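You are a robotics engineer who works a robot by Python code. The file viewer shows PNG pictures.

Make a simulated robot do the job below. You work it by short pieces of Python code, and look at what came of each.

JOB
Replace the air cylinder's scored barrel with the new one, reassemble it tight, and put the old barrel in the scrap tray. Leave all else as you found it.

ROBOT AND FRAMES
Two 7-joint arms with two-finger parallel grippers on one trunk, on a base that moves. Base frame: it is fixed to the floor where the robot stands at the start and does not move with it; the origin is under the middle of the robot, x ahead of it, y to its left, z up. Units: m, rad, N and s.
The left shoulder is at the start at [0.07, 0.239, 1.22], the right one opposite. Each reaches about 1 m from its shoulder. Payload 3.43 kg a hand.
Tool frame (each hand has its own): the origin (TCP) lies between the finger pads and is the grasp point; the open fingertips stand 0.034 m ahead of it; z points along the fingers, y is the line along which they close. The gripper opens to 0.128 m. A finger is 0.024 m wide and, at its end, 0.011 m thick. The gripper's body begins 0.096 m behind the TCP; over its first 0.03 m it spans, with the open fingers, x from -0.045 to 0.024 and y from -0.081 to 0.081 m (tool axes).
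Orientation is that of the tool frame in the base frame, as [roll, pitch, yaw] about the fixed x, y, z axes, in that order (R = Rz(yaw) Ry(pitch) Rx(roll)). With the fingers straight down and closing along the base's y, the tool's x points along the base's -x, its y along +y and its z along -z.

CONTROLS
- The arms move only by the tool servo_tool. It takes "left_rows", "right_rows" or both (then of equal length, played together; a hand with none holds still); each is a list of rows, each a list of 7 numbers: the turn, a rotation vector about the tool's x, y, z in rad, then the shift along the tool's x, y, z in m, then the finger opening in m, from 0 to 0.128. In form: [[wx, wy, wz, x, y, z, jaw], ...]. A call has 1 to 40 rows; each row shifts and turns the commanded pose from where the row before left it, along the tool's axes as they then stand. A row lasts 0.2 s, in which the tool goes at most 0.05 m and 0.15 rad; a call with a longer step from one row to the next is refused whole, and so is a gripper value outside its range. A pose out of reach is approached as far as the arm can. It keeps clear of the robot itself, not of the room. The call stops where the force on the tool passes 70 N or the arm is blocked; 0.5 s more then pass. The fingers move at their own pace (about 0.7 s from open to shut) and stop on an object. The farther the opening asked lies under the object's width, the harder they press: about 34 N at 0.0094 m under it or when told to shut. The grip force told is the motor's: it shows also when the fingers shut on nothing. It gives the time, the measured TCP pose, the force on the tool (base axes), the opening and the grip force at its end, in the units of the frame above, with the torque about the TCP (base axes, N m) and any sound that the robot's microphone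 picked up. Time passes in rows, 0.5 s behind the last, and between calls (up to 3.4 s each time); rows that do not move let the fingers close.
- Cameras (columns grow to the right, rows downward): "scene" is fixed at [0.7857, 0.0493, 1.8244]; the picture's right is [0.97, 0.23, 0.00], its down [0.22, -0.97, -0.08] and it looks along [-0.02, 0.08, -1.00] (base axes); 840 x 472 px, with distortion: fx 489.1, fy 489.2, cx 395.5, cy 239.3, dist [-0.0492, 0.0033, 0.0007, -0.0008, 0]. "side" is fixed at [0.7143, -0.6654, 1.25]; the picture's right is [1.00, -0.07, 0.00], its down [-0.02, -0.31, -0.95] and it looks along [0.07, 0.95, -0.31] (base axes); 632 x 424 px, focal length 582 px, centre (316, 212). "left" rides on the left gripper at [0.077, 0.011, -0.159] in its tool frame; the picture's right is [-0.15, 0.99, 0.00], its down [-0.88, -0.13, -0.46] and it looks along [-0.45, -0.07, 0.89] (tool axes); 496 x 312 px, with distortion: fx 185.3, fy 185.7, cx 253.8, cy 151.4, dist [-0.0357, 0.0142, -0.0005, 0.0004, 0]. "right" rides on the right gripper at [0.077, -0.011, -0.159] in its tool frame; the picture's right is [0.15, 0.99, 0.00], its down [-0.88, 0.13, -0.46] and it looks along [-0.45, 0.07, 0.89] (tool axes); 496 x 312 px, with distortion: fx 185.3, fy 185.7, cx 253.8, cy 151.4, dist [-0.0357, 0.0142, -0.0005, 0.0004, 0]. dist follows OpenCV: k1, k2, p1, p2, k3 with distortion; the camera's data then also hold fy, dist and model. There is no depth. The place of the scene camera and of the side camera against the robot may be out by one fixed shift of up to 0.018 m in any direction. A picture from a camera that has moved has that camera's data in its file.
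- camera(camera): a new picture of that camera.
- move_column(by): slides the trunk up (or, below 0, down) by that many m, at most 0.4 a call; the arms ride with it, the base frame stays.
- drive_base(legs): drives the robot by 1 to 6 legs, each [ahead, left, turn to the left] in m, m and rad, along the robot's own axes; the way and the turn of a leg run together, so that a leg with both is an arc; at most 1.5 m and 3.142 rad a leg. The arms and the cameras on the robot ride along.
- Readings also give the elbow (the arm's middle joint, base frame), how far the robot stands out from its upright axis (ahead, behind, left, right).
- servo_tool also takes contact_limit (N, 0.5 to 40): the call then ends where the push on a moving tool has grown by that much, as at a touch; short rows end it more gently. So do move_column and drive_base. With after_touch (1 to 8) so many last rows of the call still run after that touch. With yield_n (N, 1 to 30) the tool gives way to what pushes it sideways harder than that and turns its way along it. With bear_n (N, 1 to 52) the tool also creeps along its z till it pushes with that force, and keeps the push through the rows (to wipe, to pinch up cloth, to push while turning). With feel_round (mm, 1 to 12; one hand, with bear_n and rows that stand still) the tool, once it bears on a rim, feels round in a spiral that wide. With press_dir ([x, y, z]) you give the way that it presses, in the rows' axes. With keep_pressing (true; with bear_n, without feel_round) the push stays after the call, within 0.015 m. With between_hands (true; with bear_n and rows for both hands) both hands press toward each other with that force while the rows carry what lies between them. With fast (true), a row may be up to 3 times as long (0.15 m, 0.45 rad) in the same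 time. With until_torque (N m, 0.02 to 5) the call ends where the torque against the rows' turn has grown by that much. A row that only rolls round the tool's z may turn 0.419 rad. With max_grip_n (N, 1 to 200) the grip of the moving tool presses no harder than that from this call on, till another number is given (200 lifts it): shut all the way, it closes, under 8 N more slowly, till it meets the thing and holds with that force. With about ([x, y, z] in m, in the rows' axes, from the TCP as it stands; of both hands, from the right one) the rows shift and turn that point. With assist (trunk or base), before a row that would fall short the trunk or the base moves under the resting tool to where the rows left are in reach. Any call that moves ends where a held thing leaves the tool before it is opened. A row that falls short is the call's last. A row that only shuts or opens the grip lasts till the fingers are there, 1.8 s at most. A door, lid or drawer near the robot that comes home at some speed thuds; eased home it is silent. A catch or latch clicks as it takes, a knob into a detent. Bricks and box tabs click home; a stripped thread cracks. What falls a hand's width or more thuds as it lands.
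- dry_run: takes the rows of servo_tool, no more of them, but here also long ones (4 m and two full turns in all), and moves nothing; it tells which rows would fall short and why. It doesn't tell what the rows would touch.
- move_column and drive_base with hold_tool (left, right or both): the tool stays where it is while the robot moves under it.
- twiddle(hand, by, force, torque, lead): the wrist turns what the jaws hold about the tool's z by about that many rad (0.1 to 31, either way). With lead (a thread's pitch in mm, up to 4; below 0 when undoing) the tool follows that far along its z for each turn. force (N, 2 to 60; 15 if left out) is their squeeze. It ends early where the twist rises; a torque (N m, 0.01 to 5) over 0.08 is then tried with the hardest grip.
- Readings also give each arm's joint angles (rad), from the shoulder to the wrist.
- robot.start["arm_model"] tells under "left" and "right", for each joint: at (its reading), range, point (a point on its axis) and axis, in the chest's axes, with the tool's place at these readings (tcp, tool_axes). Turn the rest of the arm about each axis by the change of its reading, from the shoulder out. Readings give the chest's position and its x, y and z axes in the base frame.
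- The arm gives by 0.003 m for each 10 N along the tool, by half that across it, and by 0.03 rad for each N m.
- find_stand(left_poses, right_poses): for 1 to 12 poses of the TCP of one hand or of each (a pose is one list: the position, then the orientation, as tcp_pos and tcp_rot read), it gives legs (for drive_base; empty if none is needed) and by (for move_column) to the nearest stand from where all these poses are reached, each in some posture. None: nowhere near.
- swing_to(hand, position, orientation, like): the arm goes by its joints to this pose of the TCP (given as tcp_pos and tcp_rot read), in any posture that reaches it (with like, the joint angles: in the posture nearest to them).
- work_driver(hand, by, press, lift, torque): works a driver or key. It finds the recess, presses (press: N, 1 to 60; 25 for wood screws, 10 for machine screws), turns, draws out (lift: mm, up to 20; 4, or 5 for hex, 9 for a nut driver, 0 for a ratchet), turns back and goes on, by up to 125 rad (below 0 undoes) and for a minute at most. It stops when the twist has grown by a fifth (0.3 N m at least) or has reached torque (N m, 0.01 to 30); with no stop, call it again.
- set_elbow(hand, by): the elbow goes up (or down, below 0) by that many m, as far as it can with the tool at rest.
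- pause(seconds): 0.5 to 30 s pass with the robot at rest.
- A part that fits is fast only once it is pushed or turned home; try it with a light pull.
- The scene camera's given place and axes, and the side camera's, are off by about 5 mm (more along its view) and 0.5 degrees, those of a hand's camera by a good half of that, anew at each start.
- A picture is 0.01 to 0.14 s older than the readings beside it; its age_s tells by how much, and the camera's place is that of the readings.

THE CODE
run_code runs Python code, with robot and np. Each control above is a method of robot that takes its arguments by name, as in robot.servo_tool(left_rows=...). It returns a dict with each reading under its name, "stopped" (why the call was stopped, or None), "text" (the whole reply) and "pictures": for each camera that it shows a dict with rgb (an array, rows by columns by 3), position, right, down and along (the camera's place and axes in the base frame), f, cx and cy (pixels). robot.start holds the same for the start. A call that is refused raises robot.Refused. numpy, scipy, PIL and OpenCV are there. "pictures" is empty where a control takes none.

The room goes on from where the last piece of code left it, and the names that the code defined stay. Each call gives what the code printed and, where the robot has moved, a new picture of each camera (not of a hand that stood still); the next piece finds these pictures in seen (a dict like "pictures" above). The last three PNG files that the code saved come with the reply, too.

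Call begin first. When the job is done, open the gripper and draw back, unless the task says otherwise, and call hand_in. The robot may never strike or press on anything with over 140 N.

Request:
begin()

```text
The code runs in /workdir/runs/start0.
time_s: 0.0
left_tcp_pos: [0.4745, 0.3023, 1.1193]
left_tcp_rot: [-3.14, 0.0, 3.14]
left_contact_force: [-0.1, 0.9, 0.0]
left_wrist_torque: [0.01, -0.02, -0.03]
left_grip_width: 0.1278
left_grip_force: 0.0
left_joint angles: [1.637, 1.011, -1.23, 2.155, 1.826, -1.876, 1.19]
left_elbow: [0.3237, 0.5845, 1.2494]
right_tcp_pos: [0.5085, -0.1177, 1.0887]
right_tcp_rot: [3.141, -0.003, -3.142]
right_contact_force: [-0.6, 0.6, -0.7]
right_wrist_torque: [0.03, 0.0, 0.01]
right_grip_width: 0.128
right_grip_force: 0.0
right_joint angles: [1.885, 0.579, -1.665, 2.037, -1.304, 1.525, -1.702]
right_elbow: [0.4285, -0.4472, 1.3345]
trunk travel left (down, up): [-0.7, 0.24]
robot x, y, heading: [0.0004, -0.0012, -0.003]
stands out: [0.554, 0.299, 0.664, 0.515]
chest position: [0.0047, 0.0014, 1.2199]
chest axes: [[1.0, 0.0, -0.0039], [0.0, 1.0, -0.0007], [0.0039, 0.0007, 1.0]]
at 0 s; pictures: scene, right, left, side
```

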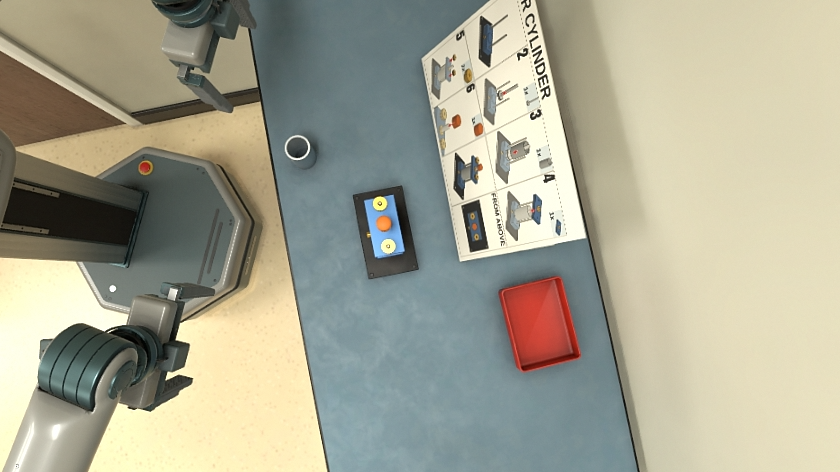

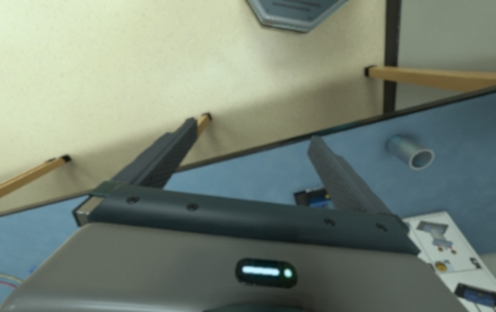

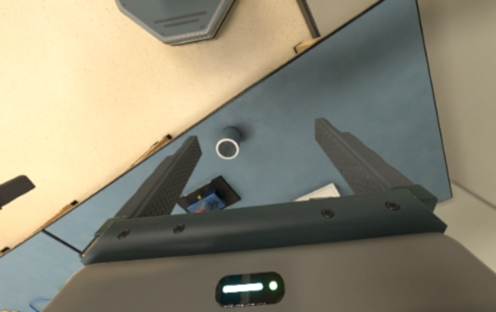

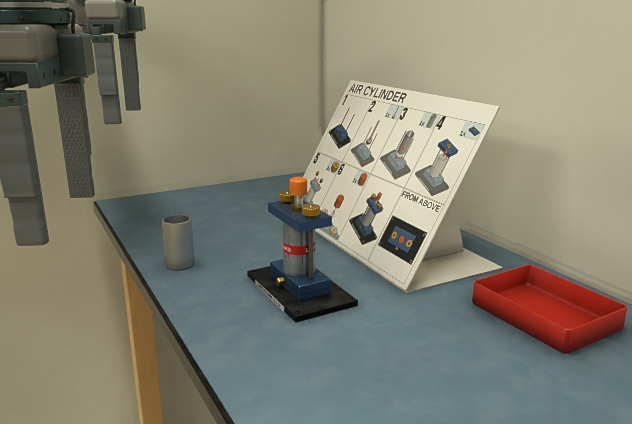

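```python
import cv2, numpy as np, os, time
from PIL import Image
print(os.getcwd())
print(robot.start.keys())
P=robot.start['pictures']
for k,v in P.items():
    print(k,{a:(b if a!='rgb' else b.shape) for a,b in v.items()})
def crop(img,x0,y0,x1,y1,s,name):
    c=img[y0:y1,x0:x1]
    c=cv2.resize(c,None,fx=s,fy=s,interpolation=cv2.INTER_CUBIC)
    Image.fromarray(c).save(name)
crop(P['side']['rgb'],290,70,510,300,5,'a.png')
crop(P['side']['rgb'],150,160,380,330,5,'b.png')
im=np.rot90(P['scene']['rgb'][0:270,410:600]).copy()
crop(im,0,0,270,190,5,'c.png')
print(robot.start['arm_model'])
```

```text
/workdir/runs/start0
dict_keys(['stopped', 'text', 'time_s', 'left_tcp_pos', 'left_tcp_rot', 'left_contact_force', 'left_wrist_torque', 'left_grip_width', 'left_grip_force', 'left_joint angles', 'left_elbow', 'right_tcp_pos', 'right_tcp_rot', 'right_contact_force', 'right_wrist_torque', 'right_grip_width', 'right_grip_force', 'right_joint angles', 'right_elbow', 'trunk travel left (down, up)', 'robot x, y, heading', 'stands out', 'chest position', 'chest axes', 'pictures', 'arm_model'])
scene {'position': array([0.7857, 0.0493, 1.8244]), 'right': array([0.9744, 0.225 , 0.    ]), 'down': array([ 0.2243, -0.9713, -0.0793]), 'along': array([-0.0178,  0.0773, -0.9968]), 'f': 489.1, 'cx': 395.5, 'cy': 239.3, 'fy': 489.2, 'dist': array([-0.0492,  0.0033,  0.0007, -0.0008,  0.    ]), 'model': 'radial', 'age_s': 0.077, 'rgb': (472, 840, 3)}
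right {'position': array([ 0.433 , -0.1274,  1.246 ]), 'right': array([-0.1467,  0.9892, -0.0012]), 'down': array([0.8816, 0.1314, 0.4534]), 'along': array([ 0.4487,  0.0654, -0.8913]), 'f': 185.3, 'cx': 253.8, 'cy': 151.4, 'fy': 185.7, 'dist': array([-0.0357,  0.0142, -0.0005,  0.0004,  0.    ]), 'model': 'radial', 'age_s': 0.071, 'rgb': (312, 496, 3)}
left {'position': array([0.3982, 0.3136, 1.2774]), 'right': array([1.461e-01, 9.893e-01, 2.000e-04]), 'down': array([ 0.8805, -0.1301,  0.4559]), 'along': array([ 0.451 , -0.0664, -0.8901]), 'f': 185.3, 'cx': 253.8, 'cy': 151.4, 'fy': 185.7, 'dist': array([-0.0357,  0.0142, -0.0005,  0.0004,  0.    ]), 'model': 'radial', 'age_s': 0.084, 'rgb': (312, 496, 3)}
side {'position': array([ 0.7143, -0.6654,  1.25  ]), 'right': array([ 0.9973, -0.0734,  0.    ]), 'down': array([-0.023 , -0.3129, -0.9495]), 'along': array([ 0.0697,  0.947 , -0.3137]), 'f': 582.5, 'cx': 316.0, 'cy': 212.0, 'age_s': 0.085, 'rgb': (424, 632, 3)}
{'left': {'at': [1.63729, 1.00985, -1.23098, 2.15461, 1.82492, -1.8764, 1.19031], 'range': [[-1.15192, 2.96706], [-0.40143, 2.56563], [-2.56563, 2.56563], [0.03491, 2.51327], [-2.86234, 2.86234], [-2.00713, 2.00713], [-3.00197, 3.00197]], 'point': [[0.0653, 0.1624, 0.0007], [0.0653, 0.2386, 0.0008], [0.1335, 0.3474, 0.0057], [0.3178, 0.5849, 0.0297], [0.3842, 0.5036, 0.0704], [0.4648, 0.3009, 0.1397], [0.4652, 0.3009, 0.0847]], 'axis': [[0.0, -1.0, -0.0007], [-0.0702, -0.0007, 0.9975], [-0.5306, -0.8468, -0.038], [0.3477, -0.1766, -0.9208], [-0.3525, 0.8855, -0.3029], [-0.9283, -0.3717, -0.0062], [-0.0066, -0.0003, 1.0]], 'slides': [False, False, False, False, False, False, False], 'tcp': [0.4664, 0.301, -0.0963], 'tool_axes': [[-1.0, -0.0003, -0.0066], [-0.0003, 1.0, 0.0003], [0.0066, 0.0003, -1.0]]}, 'right':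 {'at': [1.8853, 0.57962, -1.66452, 2.03767, -1.30306, 1.52507, -1.70205], 'range': [[-1.15192, 2.96706], [-0.40143, 2.56563], [-2.56563, 2.56563], [0.03491, 2.51327], [-2.86234, 2.86234], [-2.00713, 2.00713], [-3.00197, 3.00197]], 'point': [[0.0653, -0.1642, 0.0005], [0.0653, -0.2403, 0.0004], [0.1674, -0.3107, 0.0341], [0.4236, -0.4478, 0.1152], [0.4689, -0.3449, 0.1193], [0.4989, -0.1182, 0.1092], [0.4992, -0.1182, 0.0542]], 'axis': [[0.0, -1.0, -0.0007], [0.3131, 0.0007, -0.9497], [0.7946, -0.5479, 0.2616], [-0.263, 0.0777, 0.9617], [0.131, 0.9904, -0.0441], [-0.9914, 0.1309, -0.0066], [0.0067, 0.0007, -1.0]], 'slides': [False, False, False, False, False, False, False], 'tcp': [0.5005, -0.1181, -0.1268], 'tool_axes': [[-1.0, 0.0, -0.0067], [0.0, 1.0, 0.0007], [0.0067, 0.0007, -1.0]]}}
at 0 s; pictures: a.png, b.png, c.png
```

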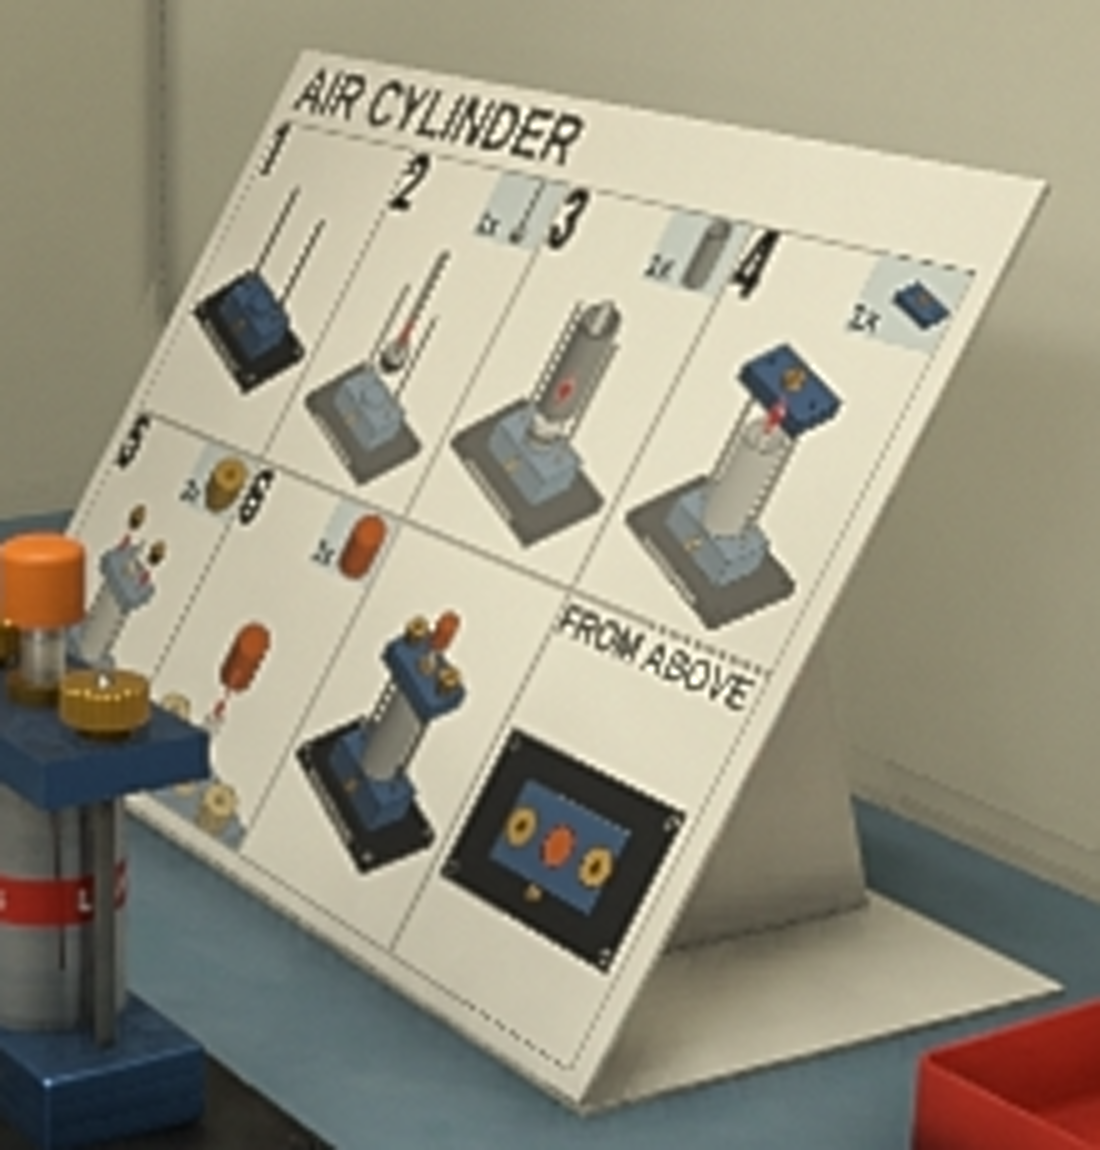

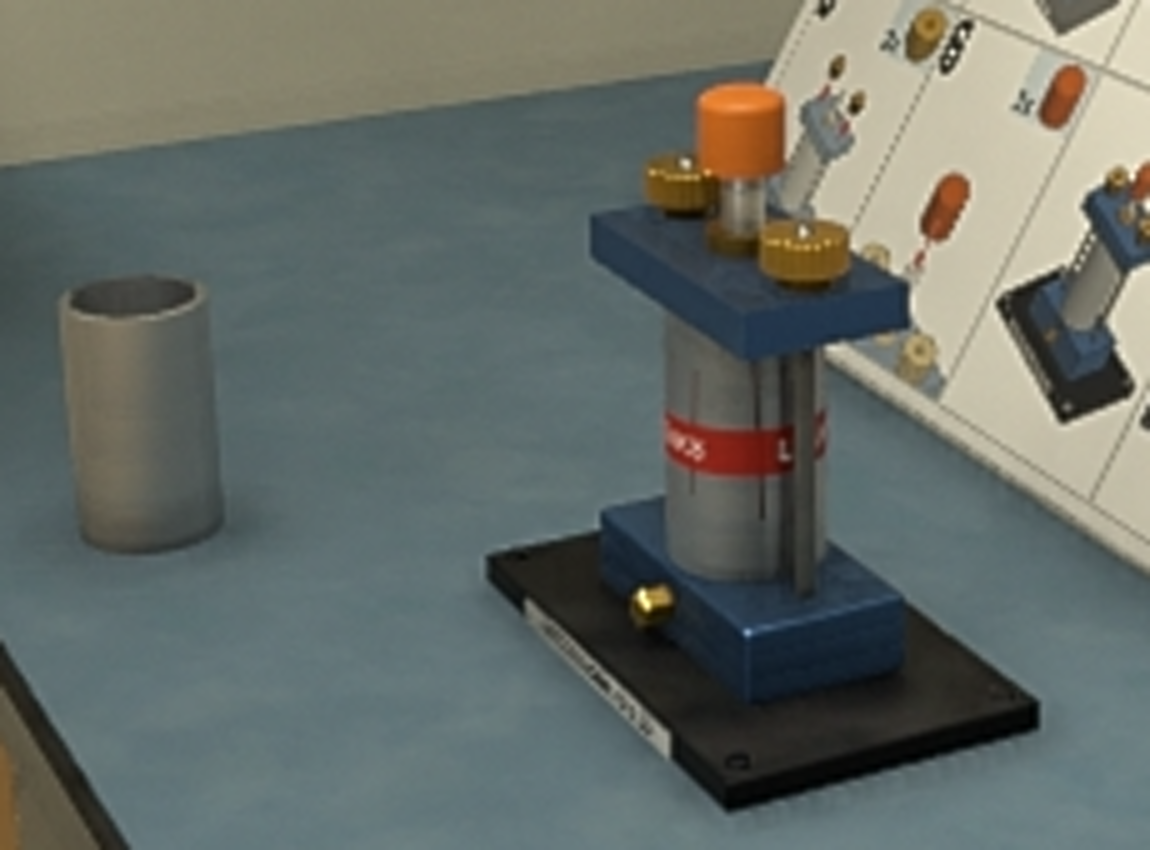

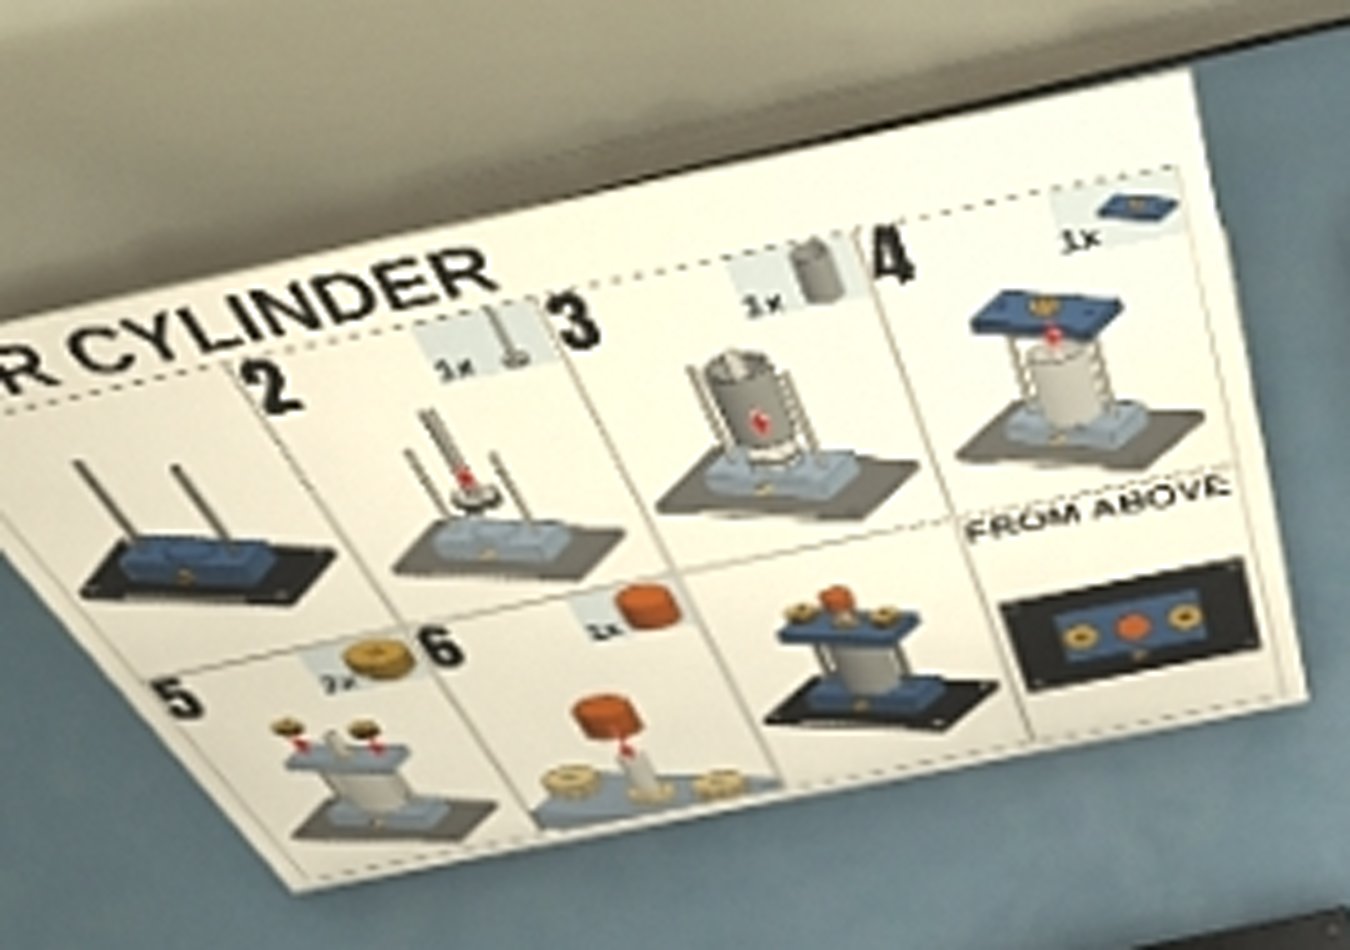

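```python
from scipy.spatial.transform import Rotation as Rot
np.set_printoptions(precision=4,suppress=True,linewidth=150)
def Kd(c):
    K=np.array([[c['f'],0,c['cx']],[0,c.get('fy',c['f']),c['cy']],[0,0,1.]])
    return K,np.array(c.get('dist',np.zeros(5)),float)
def Rc(c): return np.array([c['right'],c['down'],c['along']]).T
def ray(c,u,v):
    K,d=Kd(c)
    p=cv2.undistortPointsIter(np.array([[[u,v]]],float),K,d,None,None,(3,50,1e-9))[0,0]
    r=Rc(c)@np.array([p[0],p[1],1.]); return np.array(c['position'],float),r/np.linalg.norm(r)
def proj(c,X):
    K,d=Kd(c); X=np.atleast_2d(X).astype(float)
    Y=(X-np.array(c['position']))@Rc(c)
    return cv2.projectPoints(Y.reshape(-1,1,3),np.zeros(3),np.zeros(3),K,d)[0].reshape(-1,2)
def tri(obs):
    A=np.zeros((3,3));b=np.zeros(3)
    rs=[ray(*o) for o in obs]
    for o,r in rs:
        M=np.eye(3)-np.outer(r,r);A+=M;b+=M@o
    X=np.linalg.solve(A,b)
    return X,[float(np.linalg.norm(np.cross(X-o,r))) for o,r in rs]
def onz(c,u,v,z):
    o,r=ray(c,u,v); return o+r*(z-o[2])/r[2]
def gcrop(img,x0,y0,x1,y1,s,name,step=10):
    c=cv2.resize(img[y0:y1,x0:x1],None,fx=s,fy=s,interpolation=cv2.INTER_CUBIC).copy()
    for x in range((x0//step+1)*step,x1,step):
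        X=int((x-x0+.5)*s); cv2.line(c,(X,0),(X,8),(255,255,0),1); cv2.putText(c,str(x),(X-12,20),0,.4,(255,255,0),1)
    for y in range((y0//step+1)*step,y1,step):
        Y=int((y-y0+.5)*s); cv2.line(c,(0,Y),(8,Y),(255,255,0),1); cv2.putText(c,str(y),(10,Y+4),0,.4,(255,255,0),1)
    Image.fromarray(c).save(name)
P0=P
gcrop(P['scene']['rgb'],340,175,430,290,9,'a.png')
gcrop(P['side']['rgb'],240,170,365,325,7,'b.png')
sc,sd=P['scene'],P['side']
print('orange top',tri([(sc,384,223.5),(sd,298,179.5)]))
print('nut near',tri([(sc,388.5,246),(sd,311,207)]))
print('nut far',tri([(sc,380,203.5),(sd,287,193)]))
print('barrel top',tri([(sc,298,147.5),(sd,177,219)]))
print('plate corner',tri([(sc,368.5,278),(sd,295.5,317)]))
print('plate corner',tri([(sc,419,269.5),(sd,357.5,300)]))
print('plate corner',tri([(sc,353,194),(sd,247.5,271.5)]))
print('tray corner',tri([(sc,520,371),(sd,566,337)]))
print('tray corner',tri([(sc,500,291),(sd,473,281)]))
```

```text
orange top (array([0.7475, 0.1314, 1.0351]), [0.00011210746949009417, 0.00011210746949029567])
nut near (array([0.7629, 0.0992, 1.0042]), [0.0007589768152394113, 0.0007589768152392783])
nut far (array([0.7321, 0.1661, 1.0054]), [0.00020399945144359473, 0.00020399945144355236])
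barrel top (array([0.5558, 0.2426, 0.9426]), [0.0008588281904070165, 0.0008588281904072936])
plate corner (array([0.7363, 0.0378, 0.8685]), [0.0019497231070459758, 0.0019497231070457765])
plate corner (array([0.8273, 0.076 , 0.8711]), [0.0007817501066780309, 0.0007817501066781252])
plate corner (array([0.6673, 0.192 , 0.8689]), [0.0006701064363209919, 0.0006701064363210407])
tray corner (array([ 1.0578, -0.0697,  0.8864]), [0.0023771668090070107, 0.00237716680900685])
tray corner (array([0.9874, 0.0692, 0.8981]), [0.0037970469199034742, 0.0037970469199035436])
at 0 s; pictures: a.png, b.png
```

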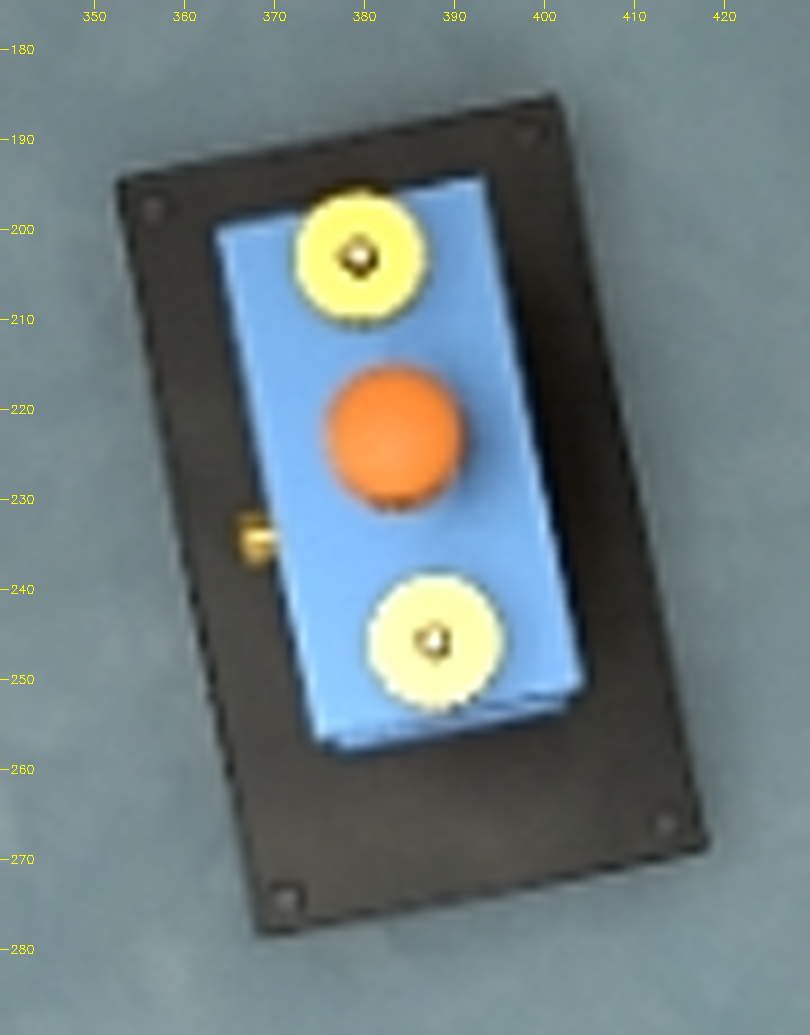

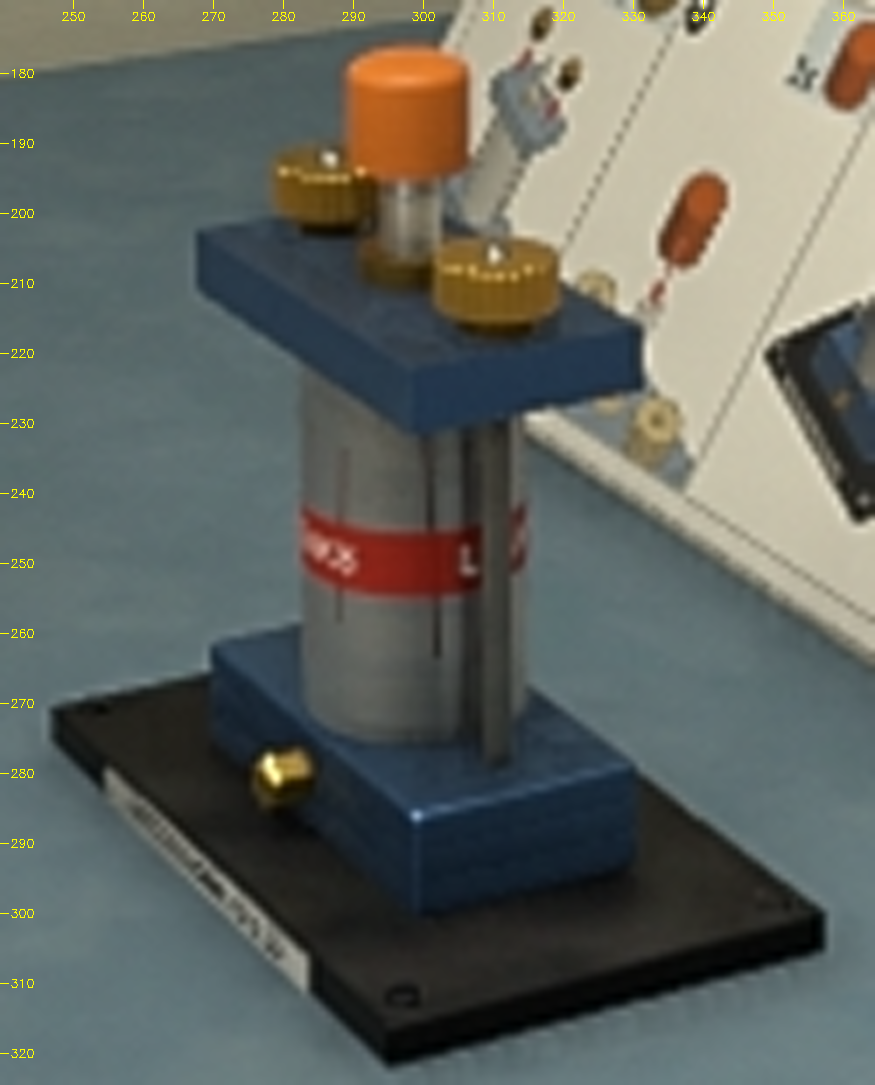

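```python
e1=onz(sc,250,30,0.86);e2=onz(sc,327,465,0.86)
print(e1,e2); d=(e1-e2)/np.linalg.norm(e1-e2); n=np.array([d[1],-d[0],0]); print(d,n,np.degrees(np.arctan2(n[1],n[0])),'edge dist',e1@n)
print('back edge',onz(sc,585,238,0.86)@n, onz(sc,637,465,0.86)@n)
for uv in [(367,72),(208,117),(65,158)]:
    X=onz(P['right'],*uv,0); print('leg',X,X@n,X@d)
for nm,X in [('cyl',[0.7475,0.1314,0]),('new',[0.5558,0.2426,0]),('tray',onz(sc,540,324,0.88)),('card1',onz(sc,459,261,0.86)),('card2',onz(sc,421,59,0.86)),('cardtop',tri([(sc,585,238),(sd,500,107)])[0])]:
    X=np.array(X);print(nm,X,X@n,X@d)
for uv in [(262,230),(250,285),(225,165),(185,315)]:
    print('base',onz(sc,*uv,0.15),onz(sc,*uv,0.25))
for uv in [(500,291),(560,277),(580,357),(520,371)]: print(onz(sc,*uv,0.895))
print(robot.start['text'])
```

```text
[0.3761 0.4812 0.86  ] [ 0.7381 -0.3306  0.86  ]
[-0.4073  0.9133  0.    ] [0.9133 0.4073 0.    ] 24.036413233515884 edge dist 0.5394499201321417
back edge 1.1240300418451328 1.1308128198352212
leg [0.4048 0.584  0.    ] 0.6076053116382342 0.3684684799276523
leg [ 0.8435 -0.3885  0.    ] 0.6120840583646288 -0.6983690945907709
leg [ 1.338  -1.4995  0.    ] 0.6111922810874238 -1.9144924964706422
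cyl [0.7475 0.1314 0.    ] 0.7362033408158568 -0.18446368469585397
new [0.5558 0.2426 0.    ] 0.6064199319530479 -0.004823497699878552
tray [1.0763 0.026  0.88  ] 0.9935656395444445 -0.4146286162331648
card1 [0.9002 0.1105 0.86  ] 0.8671729711788293 -0.26581349243799046
card2 [0.736  0.4978 0.86  ] 0.8749912732575693 0.15487671365367514
cardtop [1.0413 0.1658 1.1285] 1.018586362301125 -0.2727028010135039
base [0.2997 0.107  0.15  ] [0.3288 0.1035 0.25  ]
base [ 0.3059 -0.0857  0.15  ] [ 0.3345 -0.0776  0.25  ]
base [0.1157 0.2992 0.15  ] [0.1557 0.2843 0.25  ]
base [ 0.1121 -0.2361  0.15  ] [ 0.1523 -0.219   0.25  ]
[0.9843 0.0702 0.895 ]
[1.091  0.1218 0.895 ]
[ 1.1591 -0.0174  0.895 ]
[ 1.053  -0.0677  0.895 ]
time_s: 0.0
left_tcp_pos: [0.4745, 0.3023, 1.1193]
left_tcp_rot: [-3.14, 0.0, 3.14]
left_contact_force: [-0.1, 0.9, 0.0]
left_wrist_torque: [0.01, -0.02, -0.03]
left_grip_width: 0.1278
left_grip_force: 0.0
left_joint angles: [1.637, 1.011, -1.23, 2.155, 1.826, -1.876, 1.19]
left_elbow: [0.3237, 0.5845, 1.2494]
right_tcp_pos: [0.5085, -0.1177, 1.0887]
right_tcp_rot: [3.141, -0.003, -3.142]
right_contact_force: [-0.6, 0.6, -0.7]
right_wrist_torque: [0.03, 0.0, 0.01]
right_grip_width: 0.128
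right_grip_force: 0.0
right_joint angles: [1.885, 0.579, -1.665, 2.037, -1.304, 1.525, -1.702]
right_elbow: [0.4285, -0.4472, 1.3345]
trunk travel left (down, up): [-0.7, 0.24]
robot x, y, heading: [0.0004, -0.0012, -0.003]
stands out: [0.554, 0.299, 0.664, 0.515]
chest position: [0.0047, 0.0014, 1.2199]
chest axes: [[1.0, 0.0, -0.0039], [0.0, 1.0, -0.0007], [0.0039, 0.0007, 1.0]]
at 0 s; pictures: none, as the robot has not moved
```

```python
Nv=n.copy();Dv=d.copy()
for uv in [(140,125),(200,114),(258,102)]:
    X=onz(sc,*uv,0);print('wall',X,X@Nv,X@Dv)
for uv in [(385,10),(385,60),(385,100)]:
    X=onz(P['right'],*uv,0);print('wall r',X,X@Nv,X@Dv)
for uv in [(415,5),(430,100),(447,195)]:
    X=onz(P['left'],*uv,0.86);print('table end',X,X@Nv,X@Dv)
```

```text
wall [-0.3112  0.4014  0.    ] -0.12070393512060393 0.49335781681849583
wall [-0.0917  0.4942  0.    ] 0.11757387795989341 0.48873081284826103
wall [0.1169 0.5894 0.    ] 0.3467724770285343 0.490650398676099
wall r [0.0902 0.5516 0.    ] 0.30704186712562037 0.4669903352208319
wall r [0.3233 0.6658 0.    ] 0.5664514154104346 0.4763938950407603
wall r [ 0.5499  0.7765 -0.    ] 0.8185456557460558 0.4851831057180872
table end [0.3559 0.618  0.86  ] 0.5767431909914047 0.41942232314408967
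table end [0.5393 0.6949 0.86  ] 0.7756123207173757 0.4149442492137945
table end [0.8361 0.8252 0.86  ] 1.0997173953063375 0.41307481935444945
at 0 s; pictures: none, as the robot has not moved
```

```python
r=robot.move_column(by=0.08)
a=0.4195
def loc(v,h): return [float(v[0]*np.cos(h)+v[1]*np.sin(h)),float(-v[0]*np.sin(h)+v[1]*np.cos(h))]
legs=[loc(-0.15*Dv,-0.003)+[0],[0,0,0.21],loc(-0.14*Dv,0.207)+[0],[0,0,a-0.207]]
print(legs)
r=robot.drive_base(legs=legs);print(r['text'])
```

```text
[[0.06150827557343692, -0.13680910801544663, 0], [0, 0, 0.21], [0.029528596596108653, -0.1368505096193079, 0], [0, 0, 0.2125]]
time_s: 5.7
left_tcp_pos: [0.4296, 0.2094, 1.1998]
left_tcp_rot: [-3.139, -0.001, -2.718]
left_contact_force: [0.9, -0.8, 0.9]
left_wrist_torque: [0.02, 0.02, -0.02]
left_grip_width: 0.1278
left_grip_force: 0.0
left_joint angles: [1.639, 1.009, -1.232, 2.154, 1.827, -1.876, 1.19]
left_elbow: [0.1714, 0.4057, 1.3256]
right_tcp_pos: [0.6338, -0.1588, 1.1677]
right_tcp_rot: [3.141, 0.0, -2.718]
right_contact_force: [0.0, 0.4, -0.4]
right_wrist_torque: [0.01, 0.0, 0.02]
right_grip_width: 0.128
right_grip_force: 0.1
right_joint angles: [1.887, 0.579, -1.665, 2.037, -1.3, 1.527, -1.703]
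right_elbow: [0.6962, -0.4904, 1.4135]
trunk travel left (down, up): [-0.779, 0.161]
robot x, y, heading: [0.119, -0.2612, 0.425]
stands out: [0.555, 0.299, 0.663, 0.517]
chest position: [0.1257, -0.2605, 1.2999]
chest axes: [[0.911, 0.4123, -0.0041], [-0.4123, 0.9111, 0.0004], [0.0038, 0.0013, 1.0]]
at 6 s; pictures: scene, right, left, side
```

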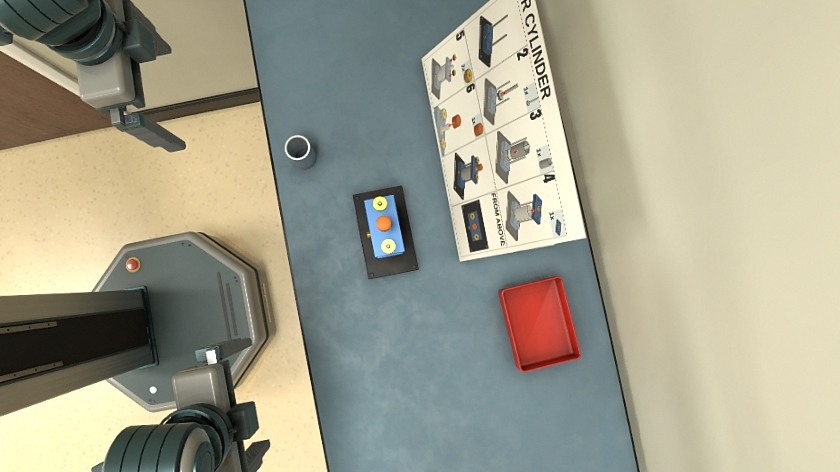

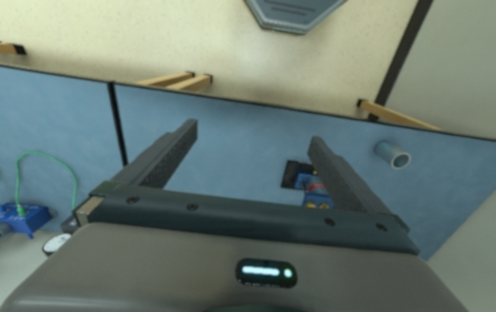

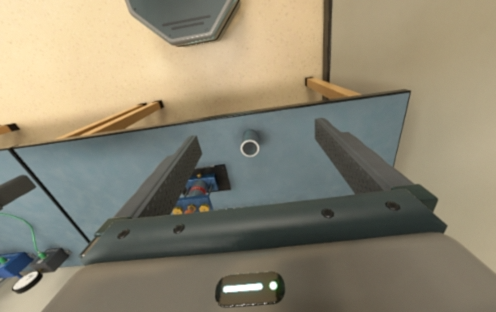

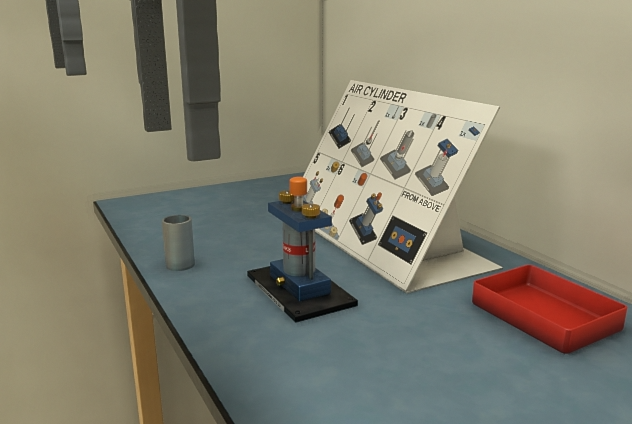

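```python
r=robot.drive_base(legs=[[0.15,0,0]]);print(r['text'])
S=dict(r)
Zv=np.array([0,0,1.])
RT=np.array([Nv,Dv,Zv]).T   # table->base
def W(p): return RT@np.array(p,float)
def T(p): return RT.T@np.array(p,float)
RD=RT@np.diag([-1.,1,-1])   # fingers down, closing along D
def Rz(a): return Rot.from_rotvec([0,0,a]).as_matrix()
def upd(r):
    global S
    for k,v in r.items():
        if k!='pictures': S[k]=v
    return r
def pose(h): return np.array(S[h+'_tcp_pos'],float),Rot.from_euler('xyz',S[h+'_tcp_rot']).as_matrix()
def mkrows(p0,R0,p1,R1,jaw,v=0.04,w=0.12,nmin=1):
    rv=Rot.from_matrix(R0.T@R1).as_rotvec()
    n=max(nmin,int(np.ceil(np.linalg.norm(p1-p0)/v-1e-9)),int(np.ceil(np.linalg.norm(rv)/w-1e-9)))
    rows=[];R=R0.copy()
    for i in range(n):
        rows.append(list(map(float,rv/n))+list(map(float,R.T@(p1-p0)/n))+[float(jaw)])
        R=R@Rot.from_rotvec(rv/n).as_matrix()
    return rows
def rep(h):
    p,R=pose(h)
    e=Rot.from_matrix(R@RD.T).as_rotvec()
    print(h,'t',S['time_s'],'T',T(p),'rot',T(e),'F',T(S[h+'_contact_force']).round(1),'M',T(S[h+'_wrist_torque']).round(2),'w',S[h+'_grip_width'],'gf',S[h+'_grip_force'],'stop',S['stopped'])
rep('left');rep('right')
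print(r['left_tcp_pos'],type(r['left_tcp_pos']))
```

```text
time_s: 8.1
left_tcp_pos: [0.5683, 0.272, 1.1982]
left_tcp_rot: [-3.139, -0.001, -2.718]
left_contact_force: [-0.1, -0.6, 0.1]
left_wrist_torque: [0.03, -0.01, -0.01]
left_grip_width: 0.1278
left_grip_force: 0.1
left_joint angles: [1.641, 1.011, -1.232, 2.155, 1.827, -1.876, 1.19]
left_elbow: [0.3139, 0.4683, 1.3295]
right_tcp_pos: [0.7707, -0.0952, 1.1687]
right_tcp_rot: [-3.141, 0.0, -2.718]
right_contact_force: [-0.2, 0.5, -0.4]
right_wrist_torque: [0.02, 0.0, 0.01]
right_grip_width: 0.128
right_grip_force: 0.1
right_joint angles: [1.887, 0.579, -1.665, 2.037, -1.3, 1.527, -1.702]
right_elbow: [0.8333, -0.4294, 1.4116]
trunk travel left (down, up): [-0.779, 0.161]
robot x, y, heading: [0.2611, -0.1971, 0.427]
stands out: [0.553, 0.299, 0.664, 0.515]
chest position: [0.2639, -0.1963, 1.2984]
chest axes: [[0.9117, 0.411, -0.0033], [-0.411, 0.9117, -0.0007], [0.0027, 0.002, 1.0]]
left t 8.1 T [0.6298 0.0169 1.1982] rot [-0.0026  0.001   0.0041] F [-0.3 -0.5  0.1] M [ 0.02 -0.02 -0.01] w 0.1278 gf 0.1 stop None
right t 8.1 T [ 0.6651 -0.4009  1.1687] rot [-0.0006 -0.      0.0041] F [ 0.   0.5 -0.4] M [ 0.02 -0.01  0.01] w 0.128 gf 0.1 stop None
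[0.5683, 0.272, 1.1982] <class 'list'>
at 8 s; pictures: scene, right, left, side
```

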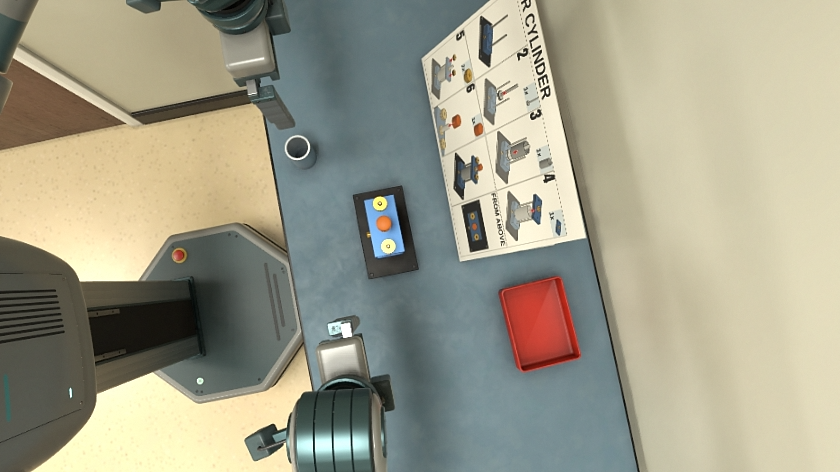

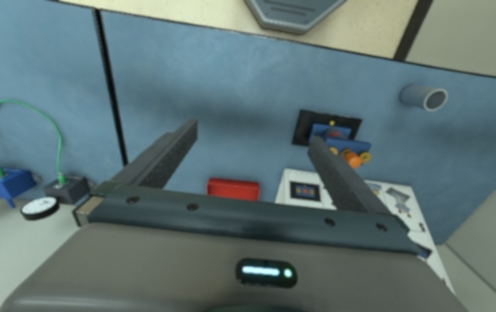

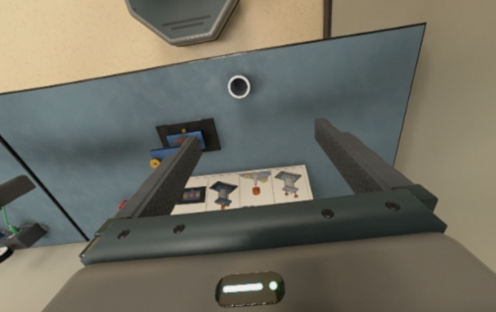

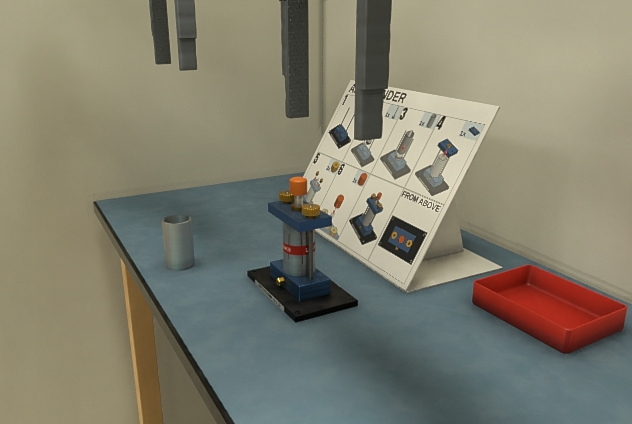

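```python
JAW={'left':0.128,'right':0.128}
def Ry(a): return Rot.from_rotvec([0,a,0]).as_matrix()
def Rx(a): return Rot.from_rotvec([a,0,0]).as_matrix()
def ORI(yaw=0,pitch=0,roll=0):
    # yaw about vertical (table axes); pitch>0 tilts the fingers away from the camera side
    return RT@Rz(np.radians(yaw))@Ry(-np.radians(pitch))@Rx(np.radians(roll))@np.diag([-1.,1,-1])
def servo(h,rows,**kw):
    r=robot.servo_tool(**{h+'_rows':rows},**kw); upd(r); JAW[h]=rows[-1][6]
    return r
def go(h,pt,R=None,jaw=None,v=0.04,w=0.12,quiet=False,**kw):
    p0,R0=pose(h)
    if R is None: R=R0
    if jaw is None: jaw=JAW[h]
    rows=mkrows(p0,R0,W(pt),R,jaw,v,w)
    for i in range(0,len(rows),40):
        r=servo(h,rows[i:i+40],**kw)
        if r['stopped']: break
    if not quiet: rep(h)
    return r
def dry(h,pt,R):
    p0,R0=pose(h); rows=mkrows(p0,R0,W(pt),R,JAW[h],0.05,0.15)
    r=robot.dry_run(**{h+'_rows':rows}); print(r['text']); return r
def cam(c):
    r=robot.camera(camera=c); return r['pictures'][c]
dry('right',[0.60,-0.184,1.15],ORI(0,30))
```

```text
every row is in reach
at 8 s; pictures: scene, side
```

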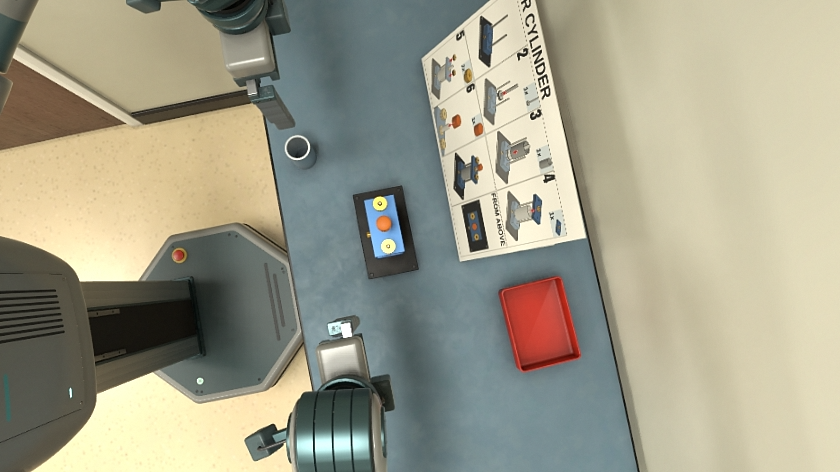

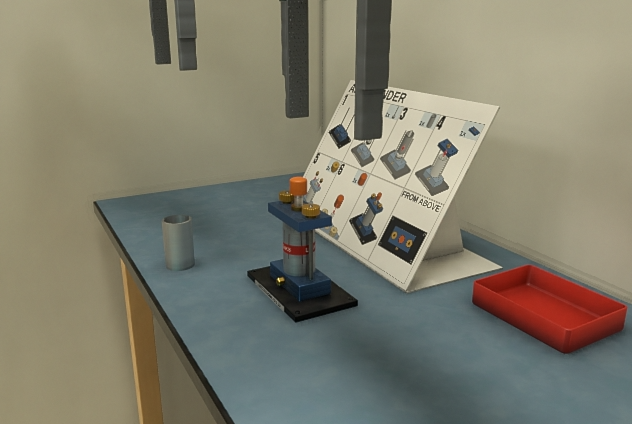

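```python
go('left',[0.63,0.08,1.2],ORI(0,0)); print(T(S['left_elbow']))
go('right',[0.62,-0.19,1.08],ORI(0,30))
go('right',[0.63,-0.19,0.95],ORI(0,35))
c=cam('right'); V1=c
gcrop(c['rgb'],170,40,350,200,6,'a.png')
```

```text
left t 9.9 T [0.6282 0.0811 1.2007] rot [-0.0026  0.001   0.0041] F [ 0.5 -0.2 -0.3] M [-0.03 -0.03  0.  ] w 0.1278 gf 0.0 stop None
[0.4249 0.3323 1.3273]
right t 12.0 T [ 0.6215 -0.189   1.0785] rot [ 0.0033 -0.523   0.    ] F [0.  0.8 0.7] M [-0.05 -0.01  0.03] w 0.128 gf 0.0 stop None
right t 14.0 T [ 0.6263 -0.1898  0.9501] rot [-0.006  -0.609  -0.0036] F [ 0.3  0.3 -0.1] M [-0.03  0.01  0.03] w 0.128 gf 0.1 stop None
at 14 s; pictures: scene, right, left, side, a.png
```

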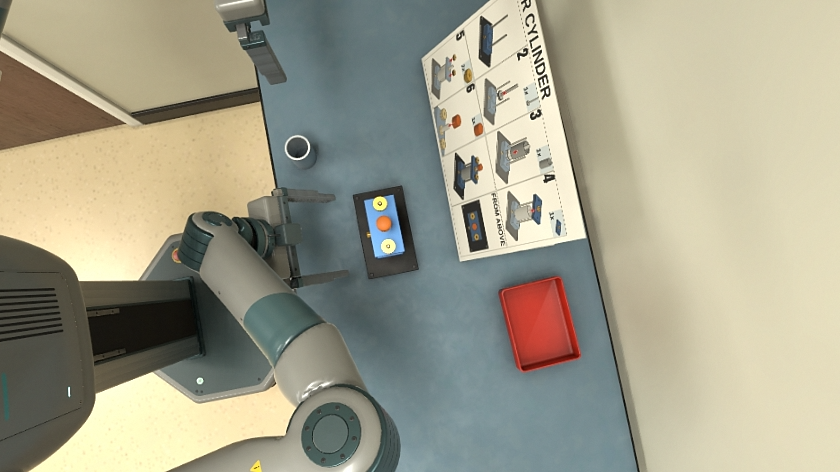

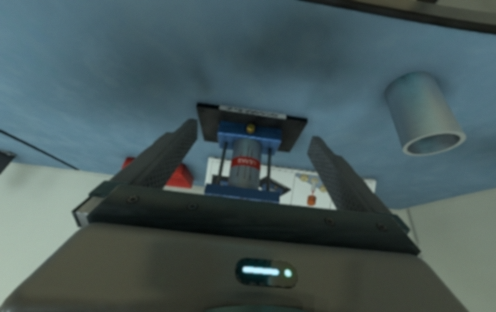

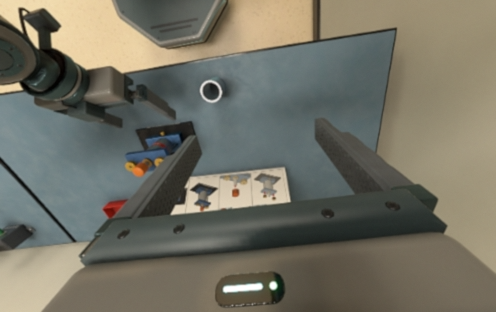

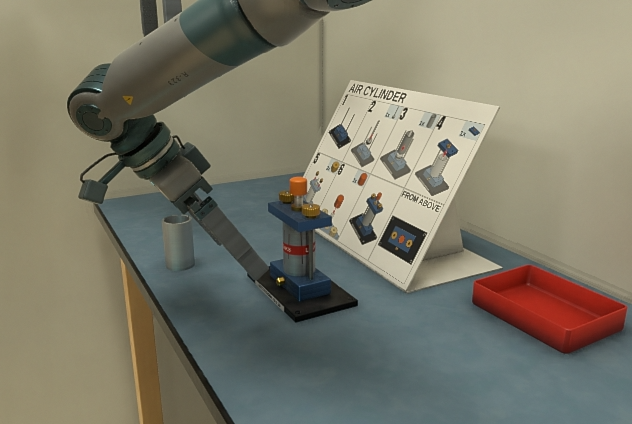

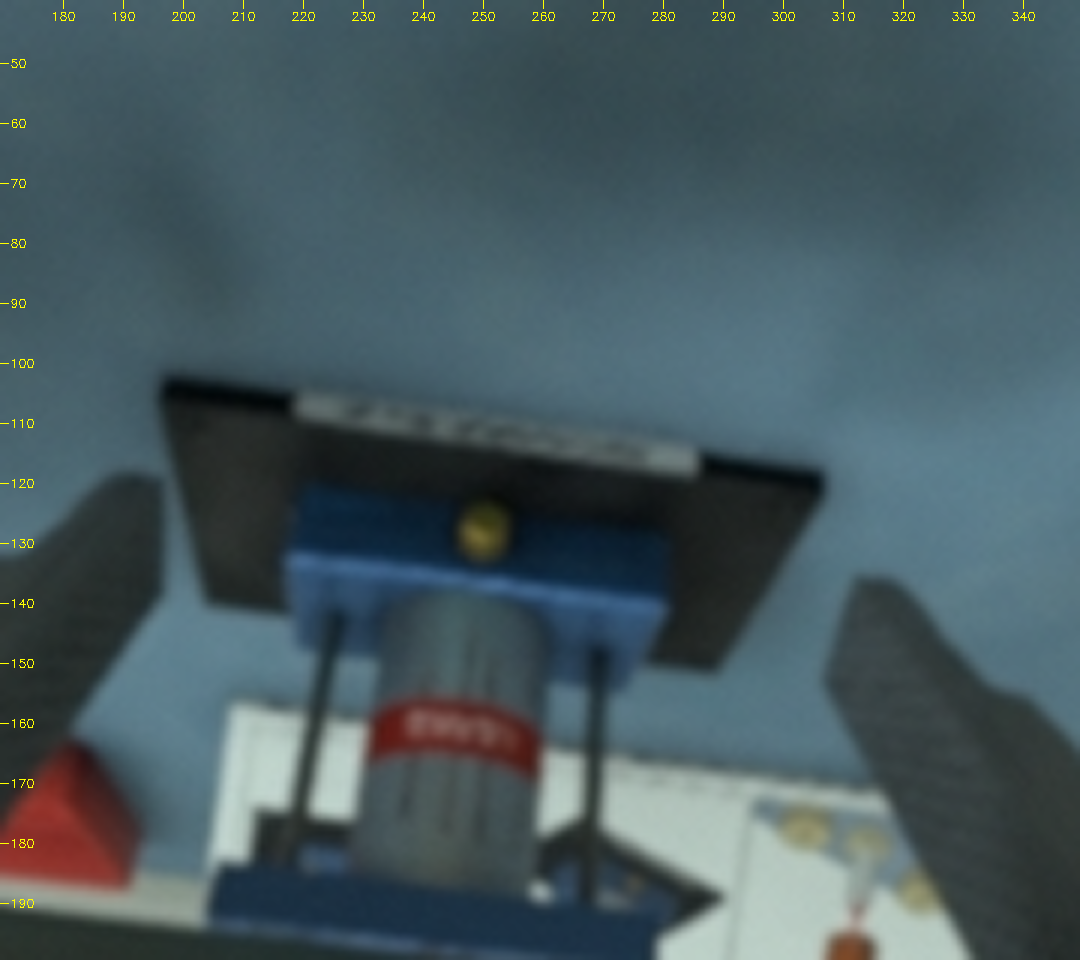

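```python
go('right',[0.60,-0.19,1.10],ORI(0,25))
go('right',[0.62,-0.55,1.25],ORI(0,0))
go('left',[0.736,-0.184,1.15],ORI(0,0)); print(T(S['left_elbow']),S['left_joint angles'])
go('left',[0.736,-0.184,1.09],ORI(0,0))
c=cam('left'); VA=[(c,pose('left'))]
gcrop(c['rgb'],180,40,330,190,7,'a.png')
dry('left',[0.736,-0.184,1.09],ORI(-90,0))
dry('left',[0.736,-0.184,1.09],ORI(90,0))
```

```text
right t 15.3 T [ 0.6003 -0.1922  1.1017] rot [ 0.0015 -0.434   0.0041] F [ 0.6  0.5 -0.1] M [0.02 0.   0.  ] w 0.128 gf 0.2 stop None
right t 18.1 T [ 0.6205 -0.5517  1.25  ] rot [ 0.0006 -0.004   0.0051] F [-0.7  0.5  0.6] M [-0.01  0.   -0.01] w 0.128 gf 0.0 stop None
left t 21.0 T [ 0.7378 -0.1888  1.1481] rot [ 0.0016 -0.001  -0.0039] F [-0.7 -0.3  0.5] M [-0.02 -0.   -0.05] w 0.1278 gf 0.0 stop None
[0.6161 0.1265 1.3372] [1.644, 0.487, -1.438, 1.798, 1.669, -1.717, 1.312]
left t 22.7 T [ 0.737  -0.1813  1.0898] rot [ 0.0016 -0.001  -0.0039] F [ 0.6  0.7 -0.6] M [-0.02  0.03  0.  ] w 0.1278 gf 0.0 stop None
every row is in reach
every row is in reach
at 23 s; pictures: scene, right, left, side, a.png
```

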